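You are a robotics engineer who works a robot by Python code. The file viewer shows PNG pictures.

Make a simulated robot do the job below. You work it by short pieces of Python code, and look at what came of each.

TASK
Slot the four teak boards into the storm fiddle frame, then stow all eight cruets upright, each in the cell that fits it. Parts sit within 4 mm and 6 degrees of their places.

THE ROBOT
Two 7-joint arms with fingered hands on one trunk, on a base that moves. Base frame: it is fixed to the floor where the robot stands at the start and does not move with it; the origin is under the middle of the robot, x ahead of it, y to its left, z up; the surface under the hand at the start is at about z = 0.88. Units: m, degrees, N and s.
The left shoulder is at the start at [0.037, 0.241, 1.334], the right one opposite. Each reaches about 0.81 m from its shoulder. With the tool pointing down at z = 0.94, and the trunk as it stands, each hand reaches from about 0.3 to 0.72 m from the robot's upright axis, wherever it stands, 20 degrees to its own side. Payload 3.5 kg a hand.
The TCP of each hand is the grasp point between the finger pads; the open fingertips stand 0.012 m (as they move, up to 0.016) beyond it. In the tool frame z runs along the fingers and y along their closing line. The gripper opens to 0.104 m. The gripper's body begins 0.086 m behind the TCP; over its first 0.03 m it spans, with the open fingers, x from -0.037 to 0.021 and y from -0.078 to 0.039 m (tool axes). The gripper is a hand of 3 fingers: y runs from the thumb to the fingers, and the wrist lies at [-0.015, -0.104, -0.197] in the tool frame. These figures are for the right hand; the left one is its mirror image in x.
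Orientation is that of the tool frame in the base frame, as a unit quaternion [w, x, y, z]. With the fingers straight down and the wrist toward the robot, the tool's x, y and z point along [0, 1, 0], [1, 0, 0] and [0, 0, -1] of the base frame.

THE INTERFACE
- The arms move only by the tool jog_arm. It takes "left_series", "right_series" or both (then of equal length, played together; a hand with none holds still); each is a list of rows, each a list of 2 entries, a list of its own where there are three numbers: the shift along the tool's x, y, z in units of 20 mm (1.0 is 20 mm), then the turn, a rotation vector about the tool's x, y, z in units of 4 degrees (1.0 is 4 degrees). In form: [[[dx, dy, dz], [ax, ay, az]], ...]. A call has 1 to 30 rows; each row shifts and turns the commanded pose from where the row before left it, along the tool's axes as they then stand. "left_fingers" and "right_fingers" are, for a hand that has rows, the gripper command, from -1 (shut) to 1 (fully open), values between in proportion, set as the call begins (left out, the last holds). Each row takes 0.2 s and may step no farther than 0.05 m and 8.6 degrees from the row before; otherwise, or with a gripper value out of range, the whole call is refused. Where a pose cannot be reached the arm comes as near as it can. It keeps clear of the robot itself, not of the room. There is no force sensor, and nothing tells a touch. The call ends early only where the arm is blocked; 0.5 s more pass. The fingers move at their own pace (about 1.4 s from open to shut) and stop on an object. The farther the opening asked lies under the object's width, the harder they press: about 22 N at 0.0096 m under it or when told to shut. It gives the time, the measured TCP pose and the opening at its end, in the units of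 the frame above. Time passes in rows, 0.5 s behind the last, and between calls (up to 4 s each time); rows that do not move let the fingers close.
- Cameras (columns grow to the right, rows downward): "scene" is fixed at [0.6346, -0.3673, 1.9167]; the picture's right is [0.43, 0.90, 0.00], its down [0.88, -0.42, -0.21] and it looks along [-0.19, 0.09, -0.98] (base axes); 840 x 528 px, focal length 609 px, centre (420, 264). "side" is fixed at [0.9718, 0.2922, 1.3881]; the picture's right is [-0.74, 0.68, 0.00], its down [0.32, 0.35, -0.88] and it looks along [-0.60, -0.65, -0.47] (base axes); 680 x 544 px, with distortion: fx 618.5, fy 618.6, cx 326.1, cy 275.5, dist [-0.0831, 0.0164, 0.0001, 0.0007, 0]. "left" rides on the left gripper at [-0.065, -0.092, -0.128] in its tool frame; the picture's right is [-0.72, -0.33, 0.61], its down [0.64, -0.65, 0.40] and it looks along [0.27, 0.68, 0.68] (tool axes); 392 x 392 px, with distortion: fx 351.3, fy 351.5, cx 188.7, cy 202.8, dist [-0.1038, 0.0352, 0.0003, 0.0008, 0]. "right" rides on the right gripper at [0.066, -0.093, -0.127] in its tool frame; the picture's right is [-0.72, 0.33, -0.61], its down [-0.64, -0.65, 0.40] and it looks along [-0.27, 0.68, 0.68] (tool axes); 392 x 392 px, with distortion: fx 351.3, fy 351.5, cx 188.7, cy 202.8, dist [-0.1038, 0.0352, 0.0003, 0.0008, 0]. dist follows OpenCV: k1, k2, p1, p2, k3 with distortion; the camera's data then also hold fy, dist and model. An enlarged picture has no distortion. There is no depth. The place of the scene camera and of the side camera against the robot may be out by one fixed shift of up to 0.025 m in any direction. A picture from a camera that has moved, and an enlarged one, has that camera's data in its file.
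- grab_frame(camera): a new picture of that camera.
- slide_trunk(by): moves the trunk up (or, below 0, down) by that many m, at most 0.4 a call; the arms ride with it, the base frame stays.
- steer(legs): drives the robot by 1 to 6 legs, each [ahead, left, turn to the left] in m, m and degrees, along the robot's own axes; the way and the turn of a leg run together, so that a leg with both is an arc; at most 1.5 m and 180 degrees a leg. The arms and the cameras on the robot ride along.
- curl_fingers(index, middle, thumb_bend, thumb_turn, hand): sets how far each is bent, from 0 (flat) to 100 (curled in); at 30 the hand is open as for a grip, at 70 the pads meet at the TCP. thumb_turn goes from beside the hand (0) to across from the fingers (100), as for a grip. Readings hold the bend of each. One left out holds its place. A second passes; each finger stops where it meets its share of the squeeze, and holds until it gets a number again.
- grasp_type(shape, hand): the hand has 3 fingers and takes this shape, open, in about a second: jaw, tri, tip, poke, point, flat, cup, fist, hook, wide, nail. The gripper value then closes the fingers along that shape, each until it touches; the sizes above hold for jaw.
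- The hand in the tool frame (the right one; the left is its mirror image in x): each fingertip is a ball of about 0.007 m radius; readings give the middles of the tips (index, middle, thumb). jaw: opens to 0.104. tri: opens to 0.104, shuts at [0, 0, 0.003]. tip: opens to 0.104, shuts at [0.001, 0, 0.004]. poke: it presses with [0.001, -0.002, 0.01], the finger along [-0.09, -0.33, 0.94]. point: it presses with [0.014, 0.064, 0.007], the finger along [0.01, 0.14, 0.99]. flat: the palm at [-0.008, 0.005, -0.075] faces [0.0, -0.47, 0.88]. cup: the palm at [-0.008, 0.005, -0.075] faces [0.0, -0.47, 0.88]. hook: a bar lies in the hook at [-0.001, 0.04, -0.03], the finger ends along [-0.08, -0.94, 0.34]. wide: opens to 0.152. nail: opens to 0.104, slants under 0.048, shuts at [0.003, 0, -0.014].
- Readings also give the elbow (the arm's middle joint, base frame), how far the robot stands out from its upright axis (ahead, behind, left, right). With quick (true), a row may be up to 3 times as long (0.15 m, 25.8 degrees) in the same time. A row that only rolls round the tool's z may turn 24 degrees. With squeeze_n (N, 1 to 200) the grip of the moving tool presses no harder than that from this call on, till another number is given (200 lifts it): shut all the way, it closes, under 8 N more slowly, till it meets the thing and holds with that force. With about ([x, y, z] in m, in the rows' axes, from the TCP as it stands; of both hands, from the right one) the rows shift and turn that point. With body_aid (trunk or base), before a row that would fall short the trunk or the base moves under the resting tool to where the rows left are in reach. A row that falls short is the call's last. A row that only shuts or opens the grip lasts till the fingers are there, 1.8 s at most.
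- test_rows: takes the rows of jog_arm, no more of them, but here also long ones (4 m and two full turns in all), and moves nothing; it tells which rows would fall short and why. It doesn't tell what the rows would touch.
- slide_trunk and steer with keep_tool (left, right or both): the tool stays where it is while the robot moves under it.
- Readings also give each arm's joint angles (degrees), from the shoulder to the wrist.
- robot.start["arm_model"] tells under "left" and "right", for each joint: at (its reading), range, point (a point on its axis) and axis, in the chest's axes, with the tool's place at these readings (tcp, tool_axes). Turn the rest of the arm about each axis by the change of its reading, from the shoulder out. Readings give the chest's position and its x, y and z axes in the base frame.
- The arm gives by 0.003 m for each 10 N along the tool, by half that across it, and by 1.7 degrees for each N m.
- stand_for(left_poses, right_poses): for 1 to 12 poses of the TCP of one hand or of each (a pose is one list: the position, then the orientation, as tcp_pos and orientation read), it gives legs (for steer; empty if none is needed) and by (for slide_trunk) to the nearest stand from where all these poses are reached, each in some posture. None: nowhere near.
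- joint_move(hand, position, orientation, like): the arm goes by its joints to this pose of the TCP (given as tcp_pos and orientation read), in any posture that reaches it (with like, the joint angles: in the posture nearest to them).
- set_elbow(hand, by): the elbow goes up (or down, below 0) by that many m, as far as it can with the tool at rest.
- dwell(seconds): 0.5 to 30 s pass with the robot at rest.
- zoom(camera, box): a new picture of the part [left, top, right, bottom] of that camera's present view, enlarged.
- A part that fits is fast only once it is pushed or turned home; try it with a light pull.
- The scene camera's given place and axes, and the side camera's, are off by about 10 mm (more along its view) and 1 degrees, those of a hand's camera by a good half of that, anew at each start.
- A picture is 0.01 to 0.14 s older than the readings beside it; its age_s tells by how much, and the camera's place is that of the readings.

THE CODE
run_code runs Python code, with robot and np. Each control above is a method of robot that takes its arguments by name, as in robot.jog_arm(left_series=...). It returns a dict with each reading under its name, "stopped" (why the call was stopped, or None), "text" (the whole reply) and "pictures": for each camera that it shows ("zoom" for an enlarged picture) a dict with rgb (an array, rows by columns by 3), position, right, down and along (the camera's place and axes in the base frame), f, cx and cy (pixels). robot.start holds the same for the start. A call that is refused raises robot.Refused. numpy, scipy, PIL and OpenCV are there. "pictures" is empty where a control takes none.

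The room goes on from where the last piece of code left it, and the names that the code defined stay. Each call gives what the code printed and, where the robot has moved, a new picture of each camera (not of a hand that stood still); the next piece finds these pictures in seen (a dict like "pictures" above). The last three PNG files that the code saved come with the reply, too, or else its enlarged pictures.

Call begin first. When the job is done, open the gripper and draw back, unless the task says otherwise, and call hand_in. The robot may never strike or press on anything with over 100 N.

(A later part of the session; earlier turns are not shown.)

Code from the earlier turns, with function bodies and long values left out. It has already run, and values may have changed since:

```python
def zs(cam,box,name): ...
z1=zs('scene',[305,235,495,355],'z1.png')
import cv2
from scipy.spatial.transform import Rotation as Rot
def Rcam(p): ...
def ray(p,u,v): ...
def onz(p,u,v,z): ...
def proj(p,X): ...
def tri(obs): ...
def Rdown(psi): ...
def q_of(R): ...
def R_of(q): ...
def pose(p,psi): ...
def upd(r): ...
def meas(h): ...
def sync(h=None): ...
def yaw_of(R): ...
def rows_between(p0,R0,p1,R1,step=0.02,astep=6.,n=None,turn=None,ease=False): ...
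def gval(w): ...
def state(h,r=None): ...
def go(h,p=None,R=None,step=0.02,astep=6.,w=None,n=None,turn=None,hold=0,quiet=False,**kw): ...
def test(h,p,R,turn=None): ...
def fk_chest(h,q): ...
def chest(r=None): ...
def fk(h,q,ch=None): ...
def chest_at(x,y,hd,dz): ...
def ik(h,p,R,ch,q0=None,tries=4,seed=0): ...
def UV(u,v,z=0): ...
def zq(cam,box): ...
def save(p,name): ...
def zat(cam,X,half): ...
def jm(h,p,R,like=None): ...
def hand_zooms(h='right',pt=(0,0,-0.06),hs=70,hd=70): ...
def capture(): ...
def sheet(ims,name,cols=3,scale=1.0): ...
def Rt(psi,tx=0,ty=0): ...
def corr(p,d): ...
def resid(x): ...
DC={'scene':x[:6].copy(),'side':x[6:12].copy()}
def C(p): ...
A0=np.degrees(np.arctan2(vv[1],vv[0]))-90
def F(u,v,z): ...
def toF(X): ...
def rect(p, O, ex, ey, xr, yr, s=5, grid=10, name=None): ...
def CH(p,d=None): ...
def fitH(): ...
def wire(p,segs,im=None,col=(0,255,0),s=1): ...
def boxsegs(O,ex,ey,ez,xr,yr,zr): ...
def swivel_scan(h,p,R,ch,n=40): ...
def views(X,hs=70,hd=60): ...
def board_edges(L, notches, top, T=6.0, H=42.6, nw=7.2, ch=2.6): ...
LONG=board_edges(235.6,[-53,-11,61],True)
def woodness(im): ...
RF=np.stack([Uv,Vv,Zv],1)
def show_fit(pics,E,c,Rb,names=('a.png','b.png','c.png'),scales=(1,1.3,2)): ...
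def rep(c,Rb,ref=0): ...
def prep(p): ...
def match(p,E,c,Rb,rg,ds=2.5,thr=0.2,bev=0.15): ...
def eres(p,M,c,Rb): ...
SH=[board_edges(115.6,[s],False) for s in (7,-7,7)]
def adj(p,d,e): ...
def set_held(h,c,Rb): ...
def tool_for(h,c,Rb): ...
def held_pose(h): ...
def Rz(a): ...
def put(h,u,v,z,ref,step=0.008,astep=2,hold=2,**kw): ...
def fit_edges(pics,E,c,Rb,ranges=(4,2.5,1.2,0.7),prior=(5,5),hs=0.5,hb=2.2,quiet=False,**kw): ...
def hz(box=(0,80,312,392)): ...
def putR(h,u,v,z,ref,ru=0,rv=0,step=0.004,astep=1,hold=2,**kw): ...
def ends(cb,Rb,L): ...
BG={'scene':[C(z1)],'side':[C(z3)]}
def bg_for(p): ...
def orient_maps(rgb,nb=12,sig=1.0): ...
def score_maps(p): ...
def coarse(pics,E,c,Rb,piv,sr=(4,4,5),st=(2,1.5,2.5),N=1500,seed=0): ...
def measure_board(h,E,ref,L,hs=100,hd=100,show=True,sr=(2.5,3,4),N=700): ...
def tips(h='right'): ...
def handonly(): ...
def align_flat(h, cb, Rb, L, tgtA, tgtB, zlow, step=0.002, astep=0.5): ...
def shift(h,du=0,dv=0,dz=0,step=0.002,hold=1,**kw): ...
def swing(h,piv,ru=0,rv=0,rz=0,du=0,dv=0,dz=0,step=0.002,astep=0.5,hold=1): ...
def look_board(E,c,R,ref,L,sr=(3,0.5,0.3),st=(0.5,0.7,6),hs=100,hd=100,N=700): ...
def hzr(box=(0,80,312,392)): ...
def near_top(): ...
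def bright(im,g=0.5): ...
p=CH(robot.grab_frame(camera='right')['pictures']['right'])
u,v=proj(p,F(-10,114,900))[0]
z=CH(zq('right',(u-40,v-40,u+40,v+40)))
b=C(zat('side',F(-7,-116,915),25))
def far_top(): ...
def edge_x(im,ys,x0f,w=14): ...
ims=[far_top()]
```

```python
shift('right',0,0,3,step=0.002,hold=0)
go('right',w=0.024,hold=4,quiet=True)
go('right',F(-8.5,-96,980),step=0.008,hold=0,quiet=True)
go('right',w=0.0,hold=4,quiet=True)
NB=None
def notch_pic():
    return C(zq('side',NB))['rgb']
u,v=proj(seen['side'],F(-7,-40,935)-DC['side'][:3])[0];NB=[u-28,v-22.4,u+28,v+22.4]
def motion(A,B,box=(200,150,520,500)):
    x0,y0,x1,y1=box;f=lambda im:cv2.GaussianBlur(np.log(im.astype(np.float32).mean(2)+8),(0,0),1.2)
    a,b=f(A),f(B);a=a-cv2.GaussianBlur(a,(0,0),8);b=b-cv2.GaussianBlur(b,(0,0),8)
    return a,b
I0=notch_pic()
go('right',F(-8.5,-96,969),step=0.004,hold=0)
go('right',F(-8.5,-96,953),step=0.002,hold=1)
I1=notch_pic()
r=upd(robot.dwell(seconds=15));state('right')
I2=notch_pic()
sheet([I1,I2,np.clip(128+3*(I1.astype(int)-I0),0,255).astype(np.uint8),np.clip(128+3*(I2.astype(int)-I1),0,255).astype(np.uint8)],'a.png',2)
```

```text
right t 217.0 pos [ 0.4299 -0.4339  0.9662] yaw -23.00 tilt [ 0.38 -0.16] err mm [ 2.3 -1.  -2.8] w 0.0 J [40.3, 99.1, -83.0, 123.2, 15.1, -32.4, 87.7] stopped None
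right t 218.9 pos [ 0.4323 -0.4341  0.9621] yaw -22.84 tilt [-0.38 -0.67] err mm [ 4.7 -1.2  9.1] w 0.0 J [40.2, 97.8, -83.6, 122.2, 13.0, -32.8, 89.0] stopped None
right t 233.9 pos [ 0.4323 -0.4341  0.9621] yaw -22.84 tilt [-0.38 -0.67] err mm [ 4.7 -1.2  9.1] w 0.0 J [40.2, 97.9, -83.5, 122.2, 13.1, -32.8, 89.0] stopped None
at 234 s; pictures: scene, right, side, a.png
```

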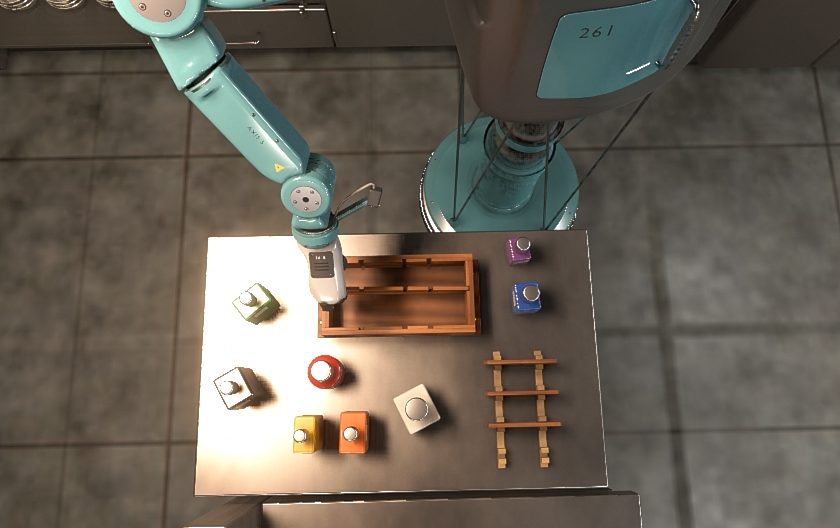

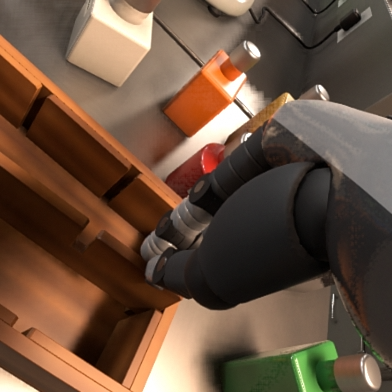

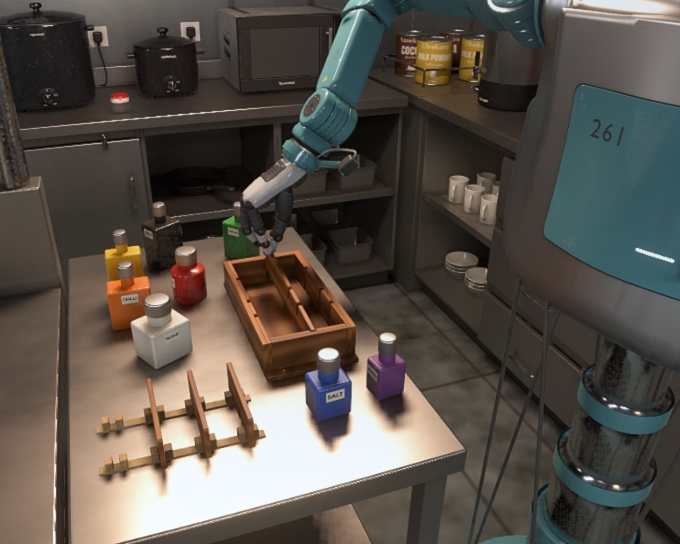

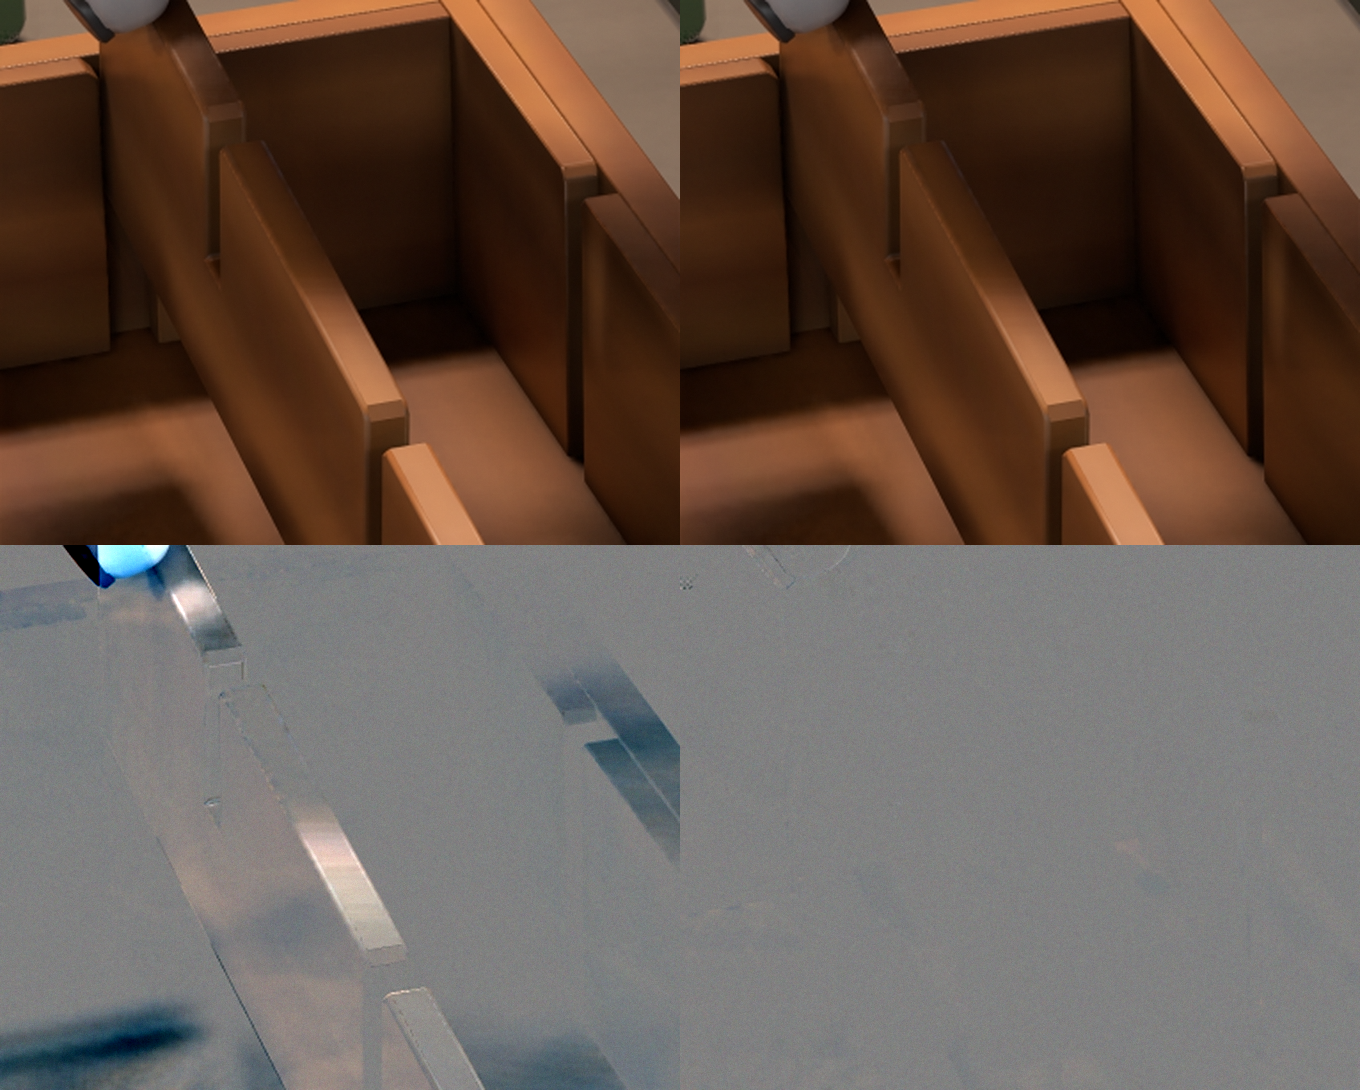

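```python
def reg(A,B,box):
    x0,y0,x1,y1=box
    def f(im):
        g=np.log(im.astype(np.float32).mean(2)+8);return cv2.GaussianBlur(g,(0,0),1.2)-cv2.GaussianBlur(g,(0,0),5)
    a,b=f(A),f(B);m=40
    res=cv2.matchTemplate(b[max(0,y0-m):y1+m,max(0,x0-m):x1+m],a[y0:y1,x0:x1],cv2.TM_CCOEFF_NORMED);_,mx,_,(i,j)=cv2.minMaxLoc(res)
    def sub(l,c,r): return 0.5*(l-r)/(l-2*c+r)
    try: dx=i+sub(res[j,i-1],res[j,i],res[j,i+1]);dy=j+sub(res[j-1,i],res[j,i],res[j+1,i])
    except IndexError: dx,dy=i,j
    return np.round([dx-(x0-max(0,x0-m)),dy-(y0-max(0,y0-m)),mx],2)
PB=[(195,235,240,300),(352,390,420,470)]
def mv(I,tag): print(tag,[reg(I0,I,b_) for b_ in PB])
mv(I1,'loaded');mv(I2,'15 s')
go('right',F(-8.5,-96,980),step=0.004,hold=1,quiet=True);mv(notch_pic(),'unloaded')
go('right',w=0.024,hold=3,quiet=True)
go('right',F(-8.5,-94,943),step=0.008,hold=1,quiet=True)
go('right',w=0.0,hold=5,quiet=True);mv(notch_pic(),'gripped')
for k in range(3):
    shift('right',0,0,3,step=0.002);state('right');mv(notch_pic(),'pull')
```

```text
loaded [array([0.1 , 1.09, 0.99]), array([-0.06, -0.31,  0.99])]
15 s [array([0.13, 1.07, 0.99]), array([-0.06, -0.31,  0.99])]
unloaded [array([0.06, 1.25, 0.98]), array([-0.23, -0.3 ,  0.99])]
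gripped [array([-0.22,  2.8 ,  0.98]), array([-0.63, -0.78,  0.98])]
right t 241.9 pos [ 0.4317 -0.4308  0.9411] yaw -23.10 tilt [ 0.19 -0.29] err mm [ 3.4  0.3 -4.9] w 0.0007 J [39.2, 95.3, -85.2, 120.0, 9.0, -32.6, 92.8] stopped None
pull [array([-0.23,  2.85,  0.98]), array([-0.64, -0.78,  0.98])]
right t 243.0 pos [ 0.4305 -0.4322  0.9438] yaw -22.84 tilt [ 0.25 -0.38] err mm [ 2.2 -1.1 -5.2] w 0.0008 J [39.2, 95.6, -84.9, 120.4, 9.5, -32.5, 92.3] stopped None
pull [array([-0.19,  2.89,  0.98]), array([-0.64, -0.77,  0.98])]
right t 243.7 pos [ 0.4309 -0.432   0.9464] yaw -22.84 tilt [ 0.35 -0.32] err mm [ 2.6 -0.9 -5.6] w 0.0008 J [39.2, 96.0, -84.7, 120.7, 10.1, -32.5, 91.8] stopped None
pull [array([-0.24,  2.87,  0.98]), array([-0.65, -0.78,  0.98])]
at 244 s; pictures: scene, right, side, 402_zoom.png, 404_zoom.png, 406_zoom.png
```

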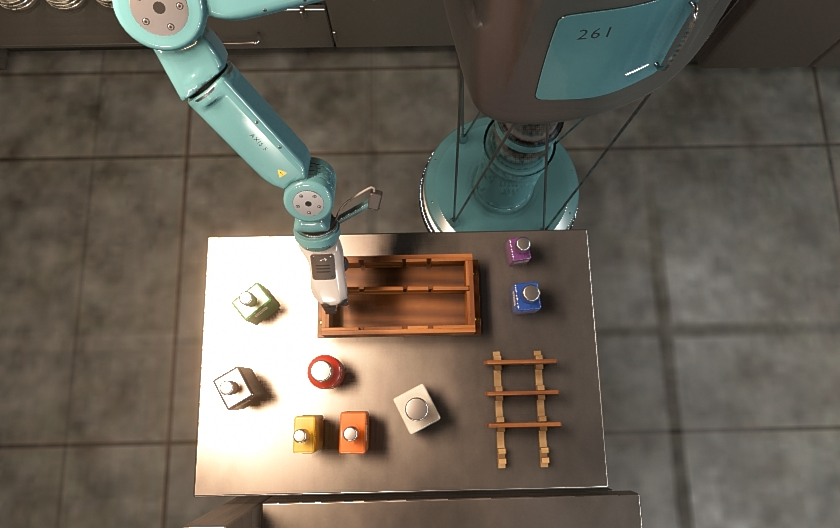

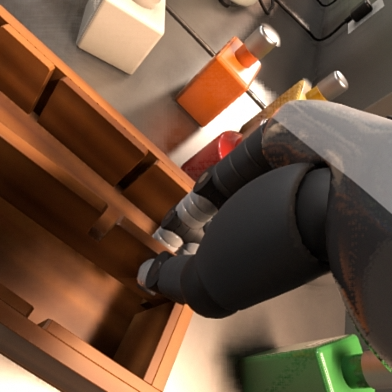

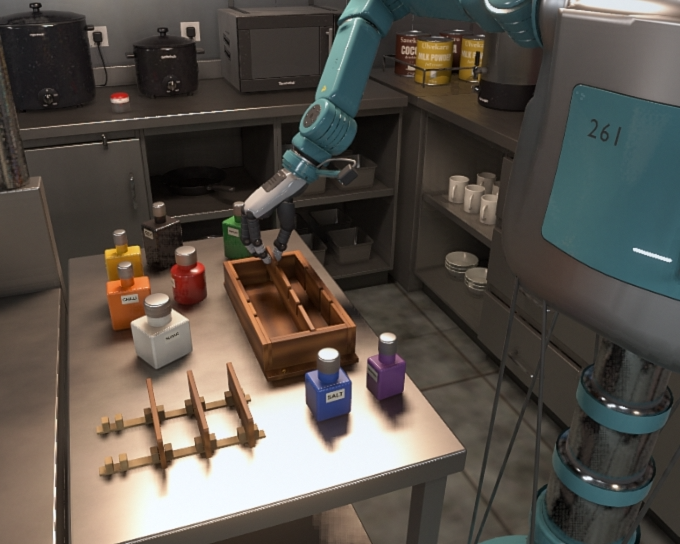

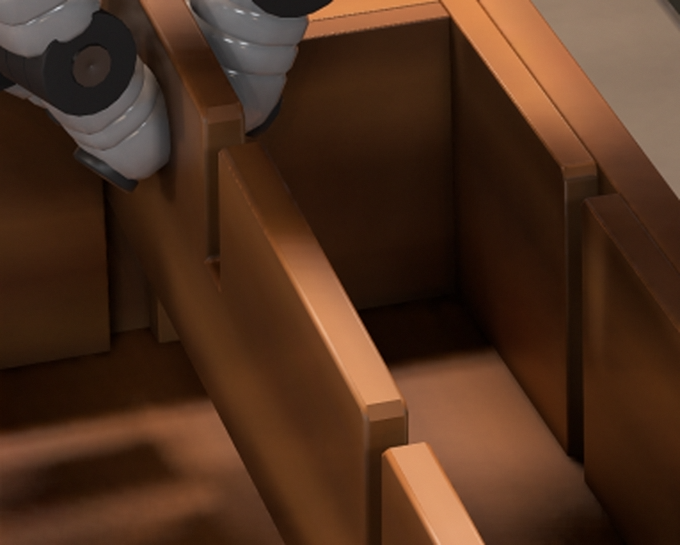

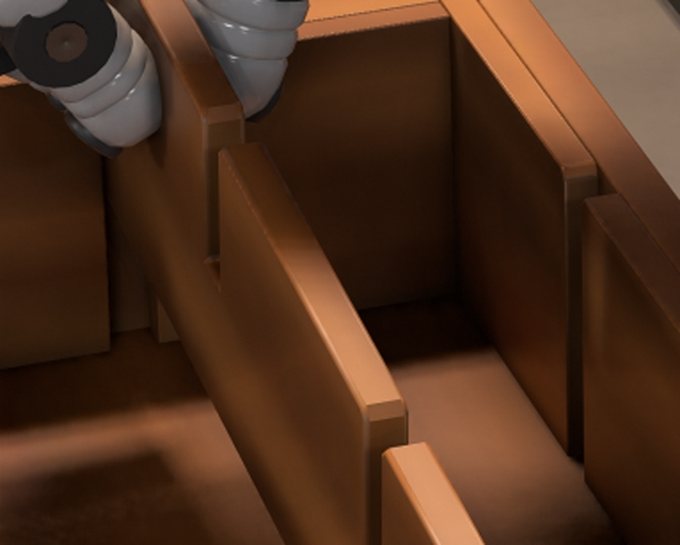

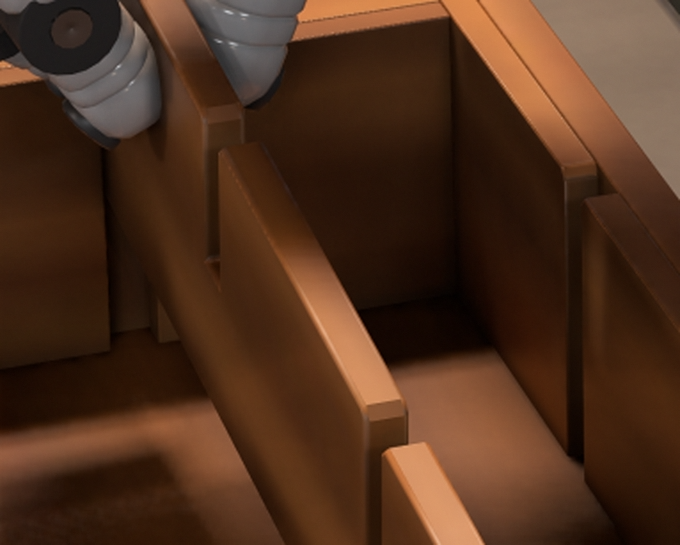

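```python
go('right',F(-8.5,-94,949),step=0.003,hold=0,quiet=True)
for k in range(5):
    go('right',w=0.02,hold=2,quiet=True);I=notch_pic();mv(I,'open')
    go('right',w=0.0,hold=3,quiet=True);I=notch_pic();mv(I,'shut')
save(I,'a.png')
```

```text
open [array([-0.2 ,  3.16,  0.98]), array([-0.69, -0.85,  0.98])]
shut [array([-0.48,  4.77,  0.97]), array([-1.  , -1.59,  0.97])]
open [array([-0.52,  5.06,  0.97]), array([-1.05, -1.66,  0.97])]
shut [array([-0.12,  6.27,  0.99]), array([-0.89, -2.04,  0.98])]
open [array([-0.07,  6.5 ,  0.98]), array([-0.78, -2.11,  0.97])]
shut [array([0.26, 7.46, 0.98]), array([-0.19, -2.63,  0.96])]
open [array([0.02, 7.68, 0.98]), array([-1.05, -2.42,  0.96])]
shut [array([-0.45,  8.86,  0.96]), array([-1.76, -2.37,  0.96])]
open [array([-0.13,  8.7 ,  0.98]), array([-1.04, -2.66,  0.96])]
shut [array([-2.12,  9.73,  0.97]), array([-4.05, -2.29,  0.96])]
at 262 s; pictures: scene, side, a.png
```

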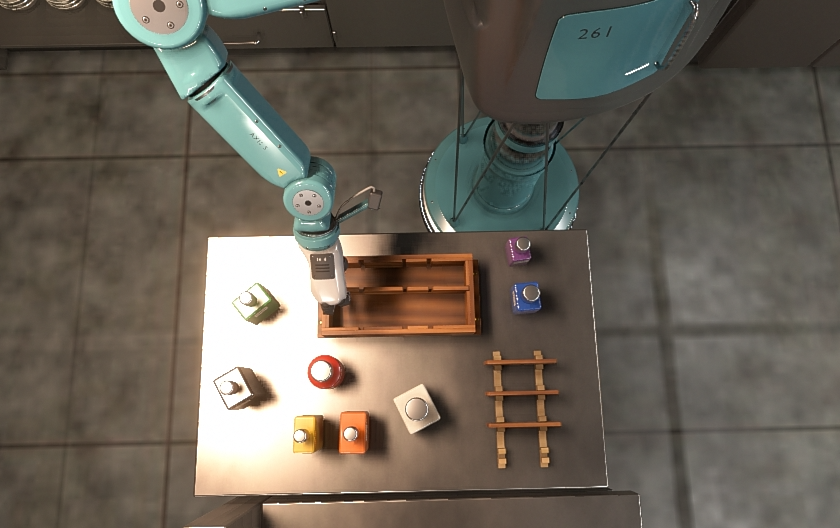

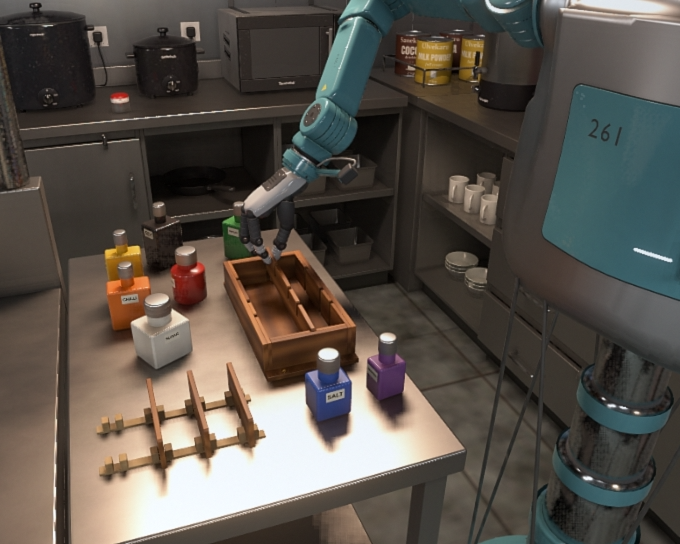

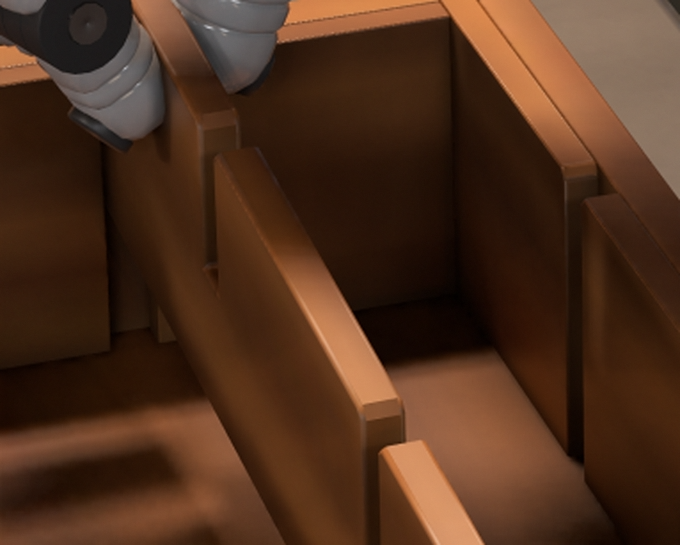

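```python
for k in range(6):
    shift('right',0,0,-2.5,step=0.0015,hold=1);I=notch_pic();mv(I,'nudge');state('right')
    if abs(reg(I0,I,PB[0])[1])>18 or reg(I0,I,PB[0])[2]<0.8: break
    shift('right',0,0,2.5,step=0.003,hold=0)
    go('right',w=0.02,hold=2,quiet=True)
    go('right',w=0.0,hold=3,quiet=True);I=notch_pic();mv(I,'shut')
    if abs(reg(I0,I,PB[0])[1])>18 or reg(I0,I,PB[0])[2]<0.8: break
cb,Rb=look_board(LONG,F(-6.9,0,919),RF@Rot.from_euler('x',-3.5,degrees=True).as_matrix()@Rz(180),180,235.6,sr=(2,0.5,0.3),st=(0.5,0.7,4))
```

```text
nudge [array([-3.47, 21.22,  0.94]), array([-5.7 ,  4.62,  0.92])]
right t 263.5 pos [ 0.431  -0.4312  0.9459] yaw -23.10 tilt [ 0.41 -0.42] err mm [ 2.7 -0.1 -0.6] w 0.0013 J [39.2, 95.8, -84.7, 120.6, 9.8, -32.8, 92.2] stopped None
coarse [ 0.3  0.1  0.3 -0.4  1.4  0. ] score 11.29
fit pts [(210, 222), (174, 193)] rms 0.14 handshift [0. 0. 0.]
centre [ -6.61   0.24 918.99] rot about u,v,z [-3.47  0.96  0.02]
   lower corners [array([ -7.1, 116.5, 890.6]), array([  -6.9, -118.6,  904.9])]
at 263 s; pictures: scene, side, a.png, b.png
```

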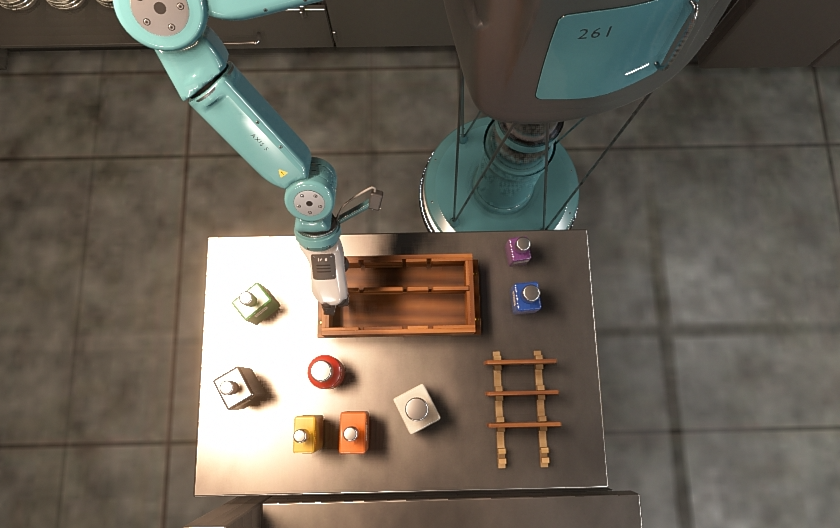

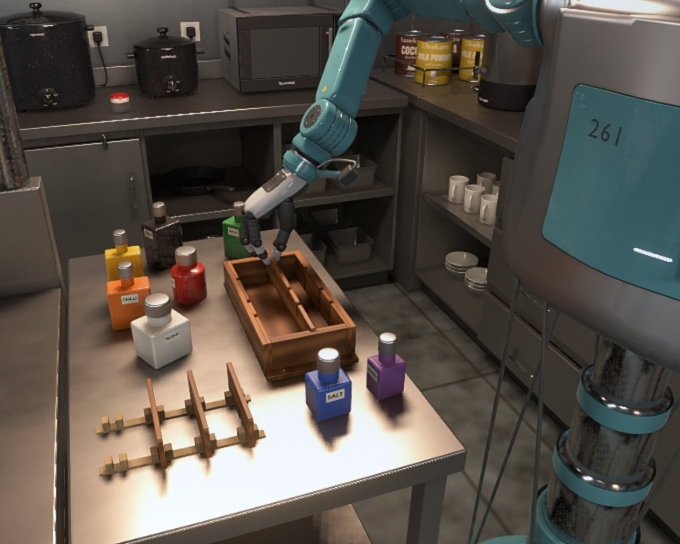

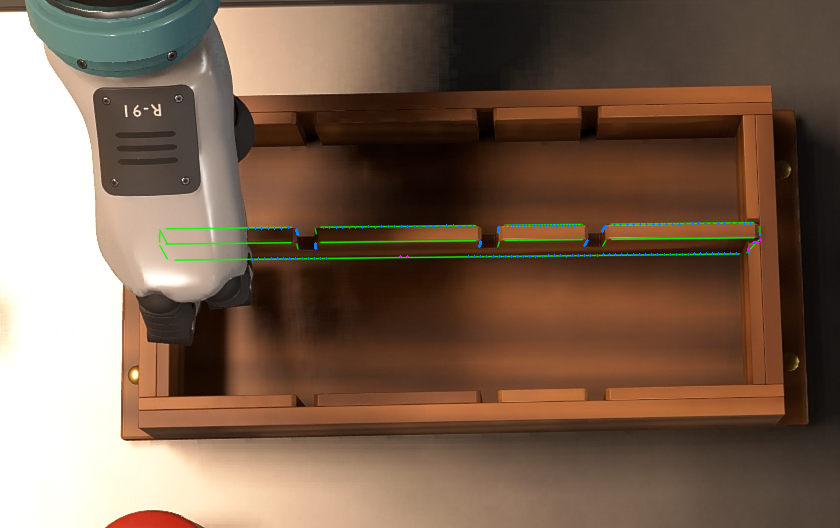

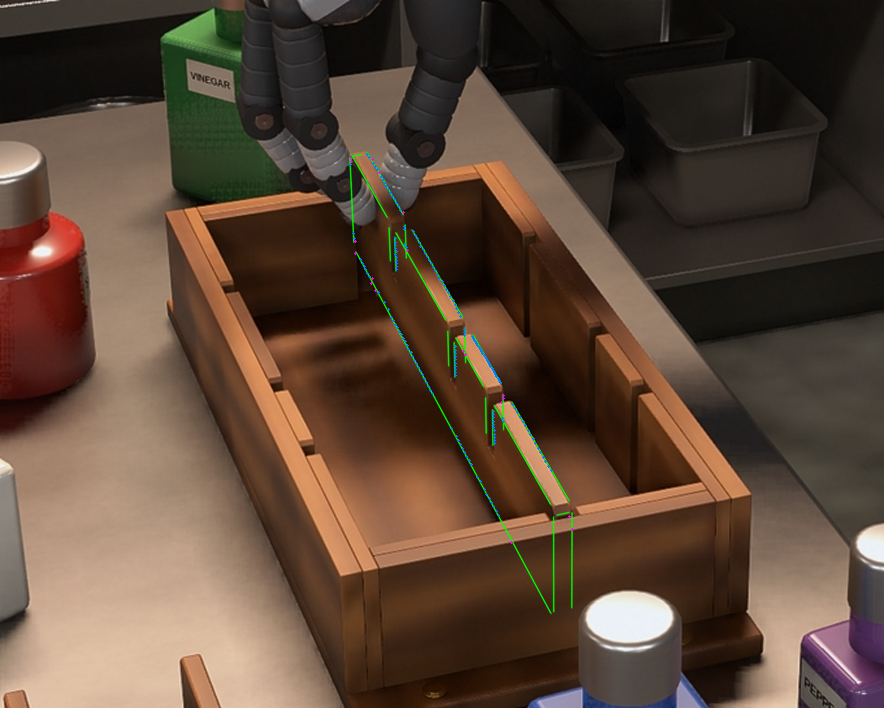

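```python
for k in range(3):
    shift('right',-0.3,0,-4,step=0.0015,hold=1);state('right')
cb,Rb=look_board(LONG,F(-6.9,0,912),RF@Rot.from_euler('x',-1,degrees=True).as_matrix()@Rz(180),180,235.6,sr=(1.5,0.5,0.3),st=(0.5,0.7,3))
go('right',w=0.02,hold=4,quiet=True)
shift('right',0,0,50,step=0.01)
cb,Rb=look_board(LONG,F(-6.9,0,909),RF@Rz(180),180,235.6,sr=(1.5,0.5,0.3),st=(0.5,0.7,3))
```

```text
right t 264.8 pos [ 0.4297 -0.4299  0.9419] yaw -22.84 tilt [ 0.41 -0.41] err mm [ 1.6  1.  -0.6] w 0.0011 J [39.0, 95.3, -85.2, 120.1, 8.5, -32.4, 93.2] stopped None
right t 266.0 pos [ 0.4302 -0.4303  0.9367] yaw -23.00 tilt [ 0.35 -0.32] err mm [ 2.4  0.5 -1.8] w 0.0014 J [38.8, 94.7, -85.5, 119.5, 7.5, -32.4, 94.0] stopped None
right t 267.0 pos [ 0.4298 -0.4313  0.9324] yaw -23.00 tilt [ 0.35 -0.32] err mm [ 2.3 -0.6 -2.1] w 0.0013 J [38.6, 94.2, -85.9, 119.0, 6.5, -32.3, 94.9] stopped None
coarse [-0.1 -0.2 -0.5  0.2  0.6 -0.3] score 10.88
fit pts [(180, 209), (154, 180)] rms 0.16 handshift [0. 0. 0.]
centre [ -7.01   0.4  911.04] rot about u,v,z [-1.52  0.06  0.05]
   lower corners [array([ -7.1, 117.6, 886.6]), array([  -6.9, -117.9,  892.9])]
coarse [-0.8 -0.  -2.   0.8  0.4 -0.5] score 11.48
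fit pts [(217, 230), (202, 209)] rms 0.15 handshift [0. 0. 0.]
centre [ -7.16   0.09 907.76] rot about u,v,z [ 0.09 -0.34  0.  ]
   lower corners [array([ -7. , 117.9, 886.7]), array([  -7. , -117.7,  886.3])]
at 271 s; pictures: scene, right, side, a.png, b.png
```

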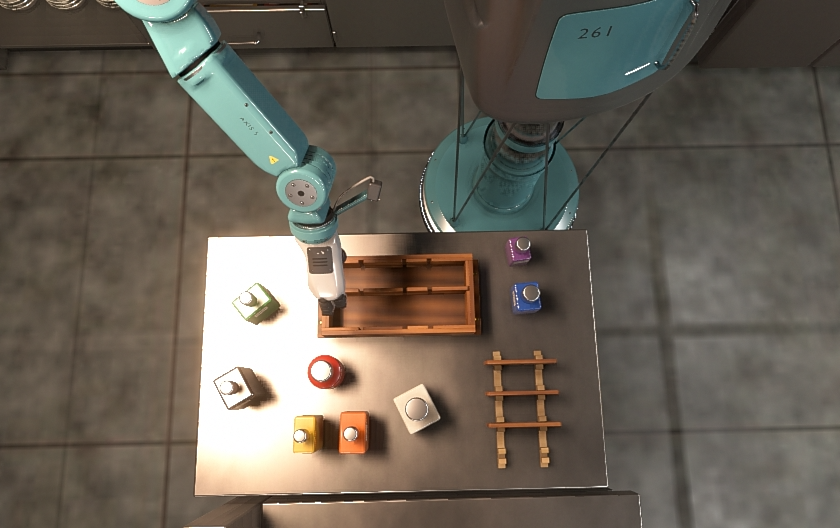

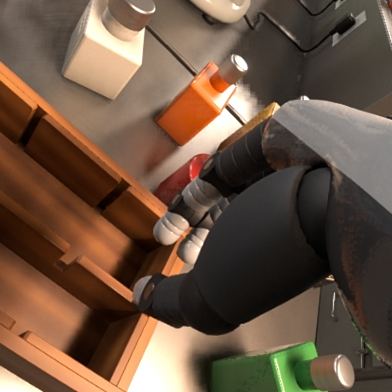

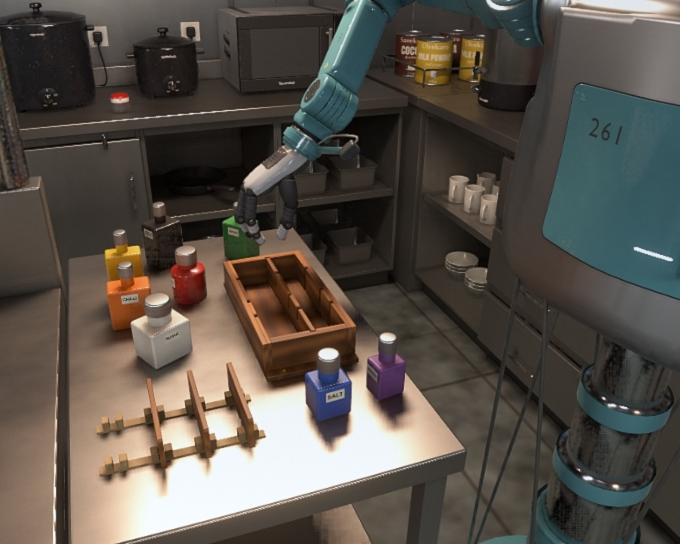

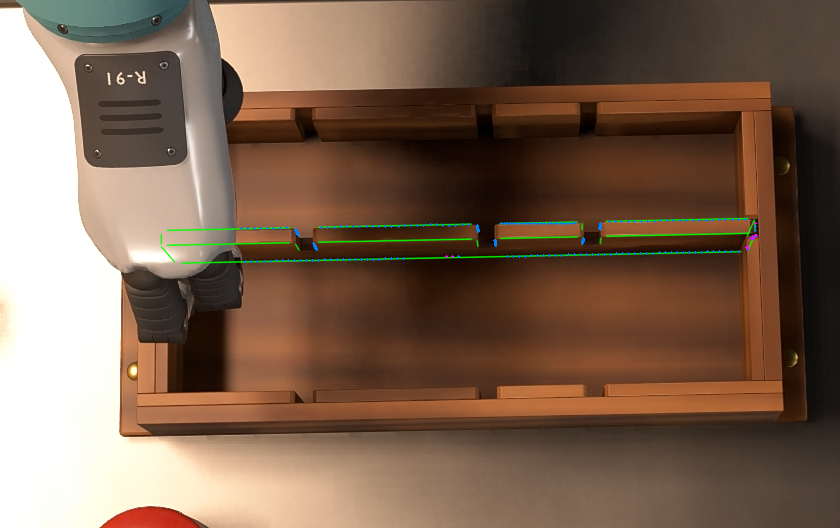

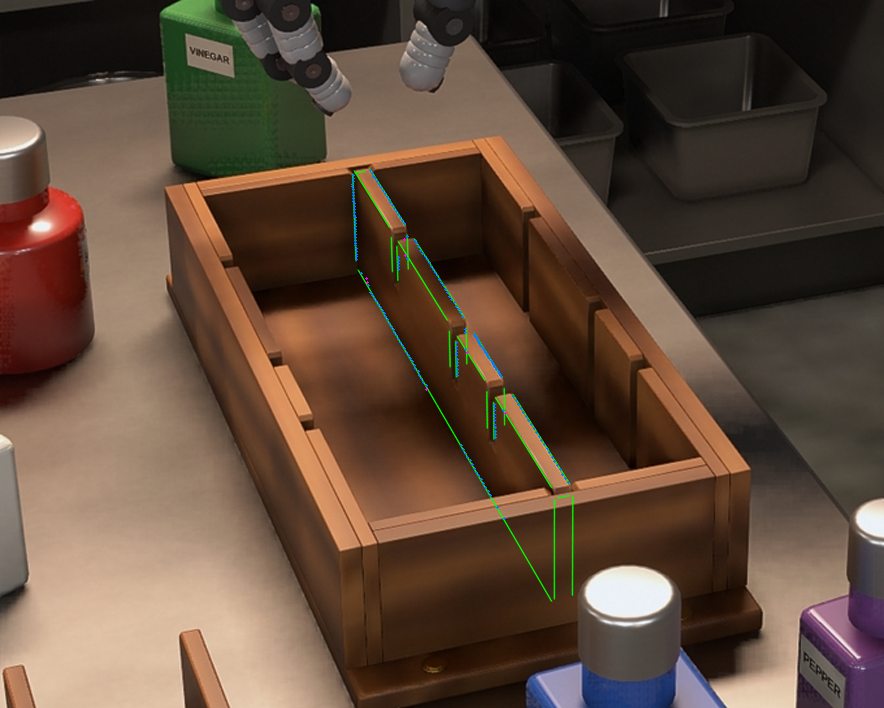

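```python
go('right',F(20,-60,1030),A0,step=0.015,w=0.024,quiet=True)
BG['scene']=[C(zat('scene',F(0,0,915),95))];
go('right',F(150,160,1030),A0,step=0.025,quiet=True)
go('right',F(215.2,201,990),A0,step=0.02,quiet=True)
go('right',F(215.2,201,945),A0,step=0.012,hold=1)
pm=toF(meas('right')[0]);print(pm)
go('right',F(214.2,201,921),A0,step=0.008,hold=1)
go('right',w=0.011,hold=3,quiet=True)
go('right',w=0.0,hold=7,squeeze_n=8);tips()
go('right',F(214.2,201,940),A0,step=0.005,quiet=True)
go('right',F(214.2,201,985),A0,step=0.012,hold=1);tips()
set_held('right',F(215.2,200.2,904+64),RF)
cb,Rb,e=measure_board('right',SH[2],0,115.6,hs=70,hd=70)
```

```text
right t 277.2 pos [ 0.751  -0.2489  0.9438] yaw -23.00 tilt [ 0.44 -0.26] err mm [ 1.6 -2.2 -1.2] w 0.0239 J [59.6, 30.5, -72.5, 72.5, 30.2, -60.7, 63.9] stopped None
[217.5744 199.5773 943.8   ]
right t 278.7 pos [ 0.7514 -0.2471  0.9198] yaw -23.00 tilt [ 0.44 -0.26] err mm [ 3.  -0.8 -1.2] w 0.0239 J [57.5, 28.9, -72.8, 69.0, 28.3, -57.6, 64.4] stopped None
right t 282.1 pos [ 0.7514 -0.2473  0.9202] yaw -23.00 tilt [ 0.44 -0.26] err mm [ 3.  -1.  -0.8] w 0.0033 J [57.5, 28.9, -72.8, 69.0, 28.3, -57.6, 64.4] stopped None
   tips [[0.0056, 0.0081, 0.0039], [-0.0111, 0.0097, 0.0031], [-0.0005, -0.008, 0.0027]] 0.0033 [69.0, 69.0, 69.0, 100.0]
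right t 284.5 pos [ 0.7494 -0.2457  0.9855] yaw -23.00 tilt [ 0.35 -0.32] err mm [1.  0.6 0.5] w 0.0033 J [62.6, 33.2, -71.5, 78.7, 32.9, -66.3, 63.4] stopped None
   tips [[0.0056, 0.0081, 0.0039], [-0.0111, 0.0097, 0.0031], [-0.0005, -0.008, 0.0027]] 0.0033 [69.0, 69.0, 69.0, 100.0]
coarse [ 2.  -0.8  2.7  1.3  1.2  0.2] score 6.90
fit pts [(96, 96), (132, 141)] rms 0.12 handshift [0. 0. 0.]
centre [216.27 199.54 970.18] rot about u,v,z [0.22 3.   0.02]
   lower corners [array([215.2, 141.8, 948.7]), array([215.1, 257.4, 949.1])]
   tips [[0.0056, 0.0081, 0.0039], [-0.0111, 0.0097, 0.0031], [-0.0005, -0.008, 0.0027]] 0.0033 inhand [-1.5  2.1 14.8] [ 3.   0.2 -0. ]
at 285 s; pictures: scene, right, side, a.png, b.png
```

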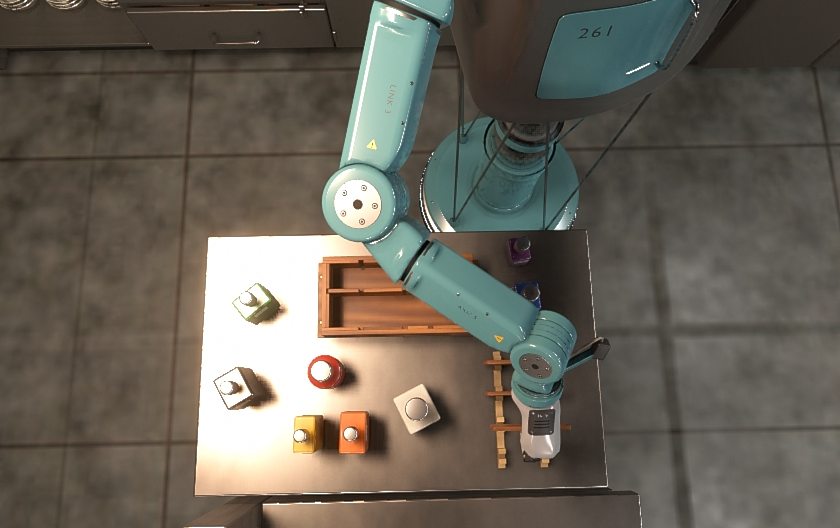

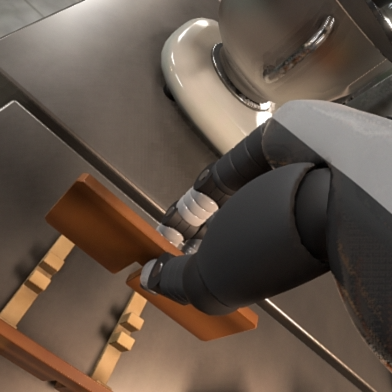

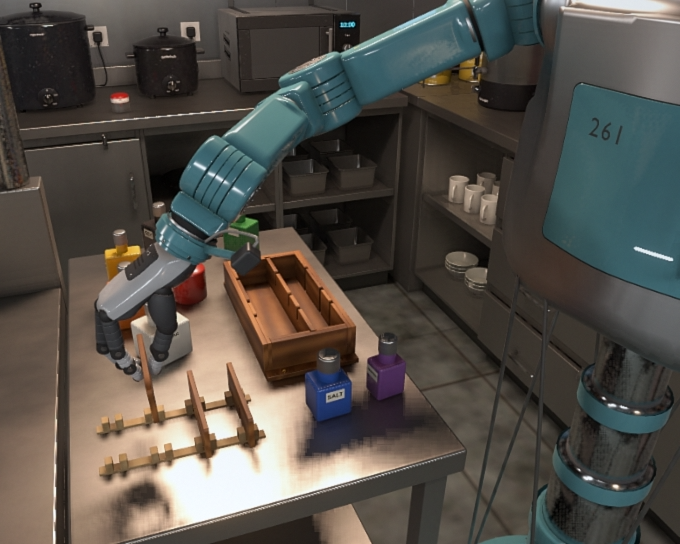

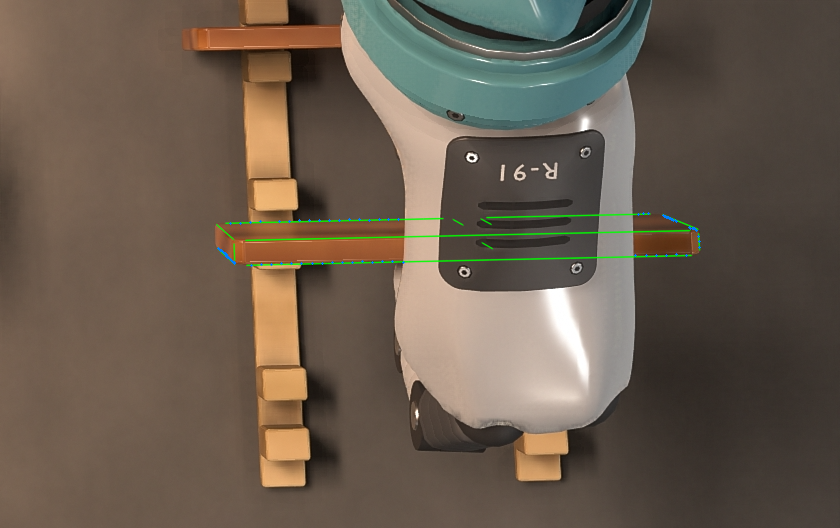

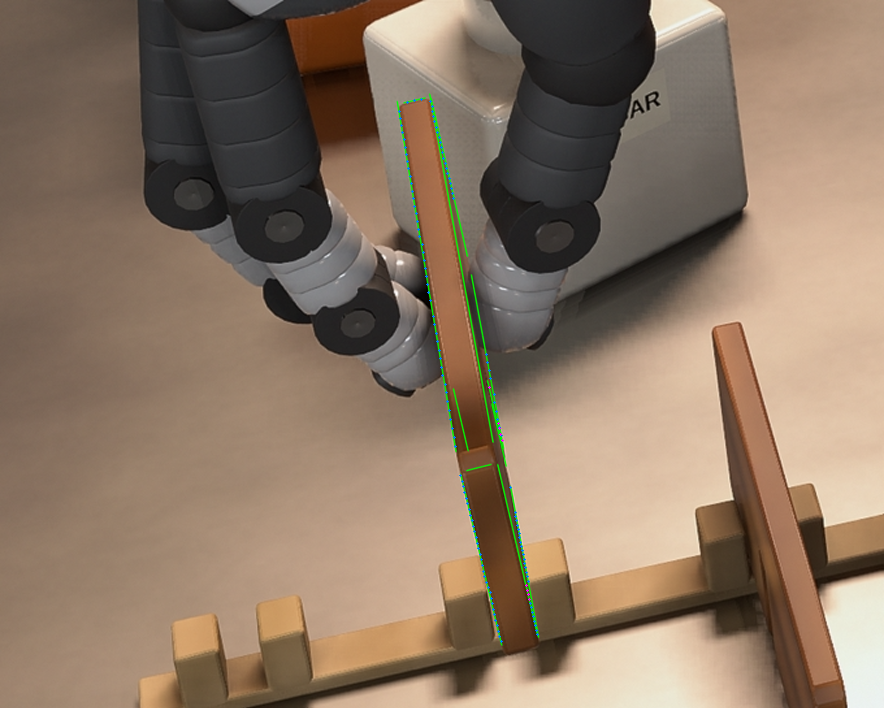

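```python
BG['scene']=[C(z1)];BG['side']=[C(zat('side',F(0,0,915),100))]
go('right',F(205,195,1040),A0,step=0.015,quiet=True)
go('right',F(40,20,1045),A0+45,step=0.02,astep=5,quiet=True)
p,R=tool_for('right',F(0,-61,1010),RF@Rz(90));go('right',p,R,step=0.02,astep=5,quiet=True)
putR('right',0,-61,962,90,step=0.01)
cb,Rb,e=measure_board('right',SH[2],90,115.6,hs=70,hd=70)
```

```text
right t 292.8 pos [ 0.4483 -0.4061  0.9748] yaw 66.80 tilt [ 2.89 -1.3 ] err mm [ 1.8 -0.1 -1.9] w 0.0012 J [46.6, 85.2, -74.0, 89.4, 133.8, -56.6, -98.4] stopped None
coarse [ 2.1 -2.4 -3.7 -0.5  3.   0.9] score 6.98
fit pts [(59, 68), (133, 138)] rms 0.13 handshift [0. 0. 0.]
centre [  1.25 -63.63 957.43] rot about u,v,z [-1.37  3.3   0.54]
   lower corners [array([ 57.7, -63.6, 932.8]), array([-57.7, -64.6, 939.5])]
   tips [[0.0056, 0.0081, 0.0039], [-0.0107, 0.0088, 0.0037], [-0.0005, -0.008, 0.0027]] 0.0012 inhand [-2.7 -0.8 19.3] [ 4.4  3.5 -0.5]
at 293 s; pictures: scene, right, side, a.png, b.png
```

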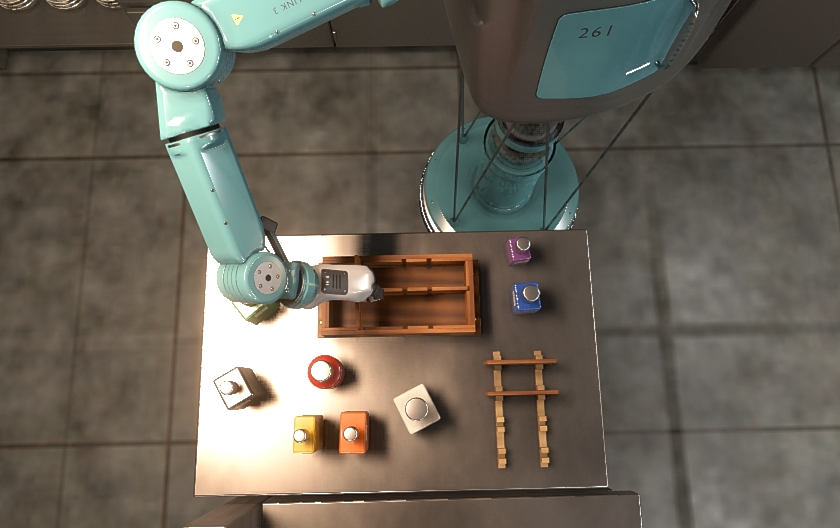

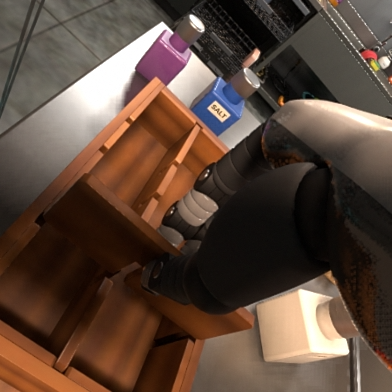

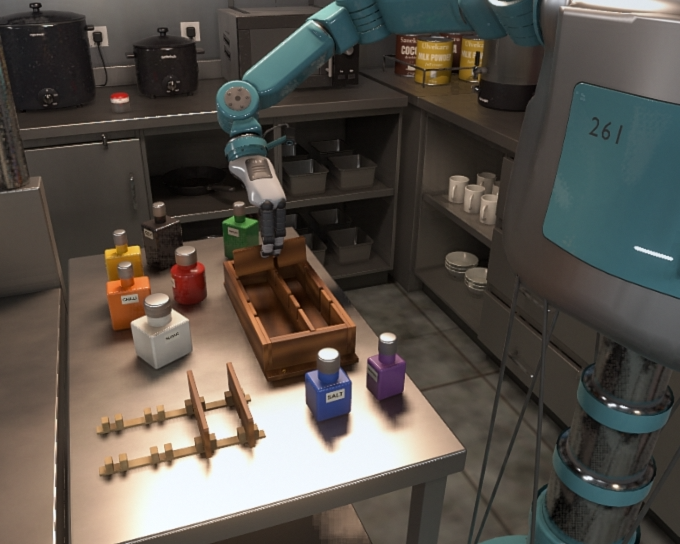

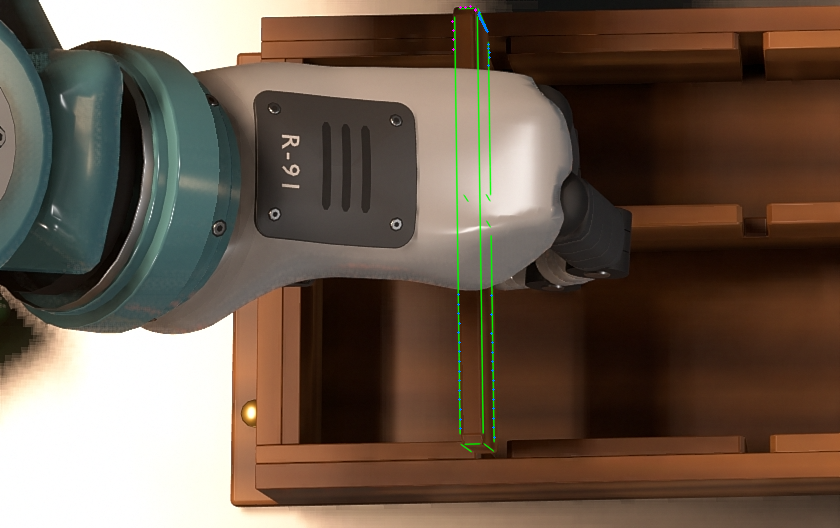

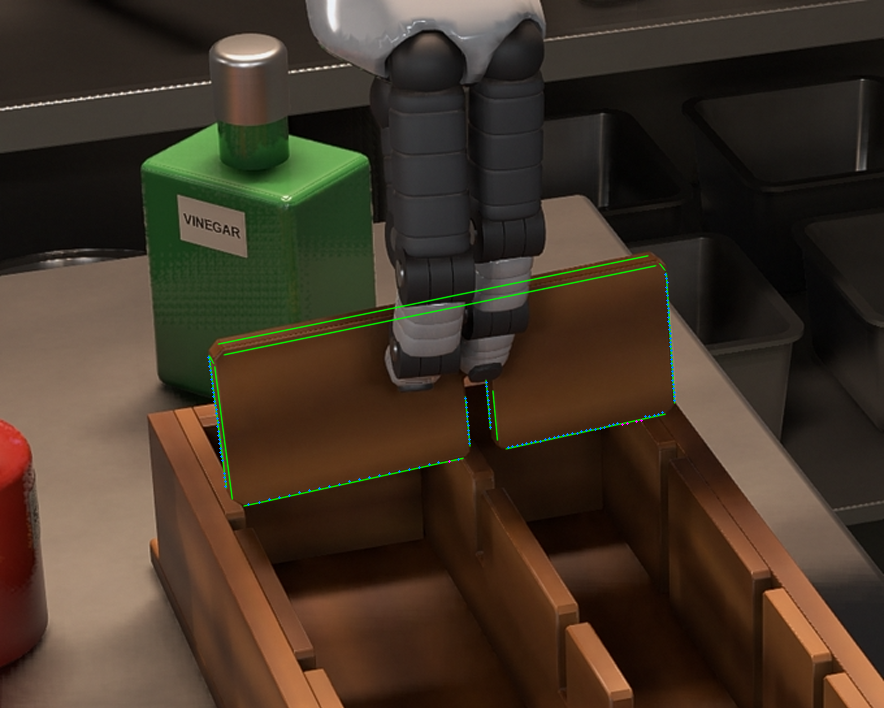

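```python
SH=[board_edges(115.6,[s],False,H=43.4) for s in (7,-7,7)]
def ends(cb,Rb,L,H=43.2):
    print('   lower corners',[toF(cb+Rb@np.array([0,y,-H/2])/1000).round(1) for y in (-L/2,L/2)])
putR('right',0,-61,956,90,step=0.002,astep=0.8)
cb,Rb,e=measure_board('right',SH[2],90,115.6,hs=80,hd=70)
```

```text
right t 294.2 pos [ 0.4475 -0.4039  0.9747] yaw 66.59 tilt [ 2.89 -5.28] err mm [ 2.3 -0.8 -0.4] w 0.0009 J [44.6, 87.4, -74.5, 92.1, 137.8, -51.7, -103.5] stopped None
coarse [-0.1  0.2  1.5 -0.4 -0.   0.2] score 7.02
fit pts [(94, 98), (162, 170)] rms 0.14 handshift [0. 0. 0.]
centre [  0.18 -60.44 957.55] rot about u,v,z [ 1.33 -0.32  0.28]
   lower corners [array([ 58.1, -59.7, 936.3]), array([-57.5, -60.2, 935.6])]
   tips [[0.0056, 0.0081, 0.0039], [-0.0107, 0.0088, 0.0037], [-0.0005, -0.008, 0.0027]] 0.0009 inhand [-3.  -0.1 17.8] [ 3.   3.2 -0.7]
at 294 s; pictures: scene, right, side, a.png, b.png
```

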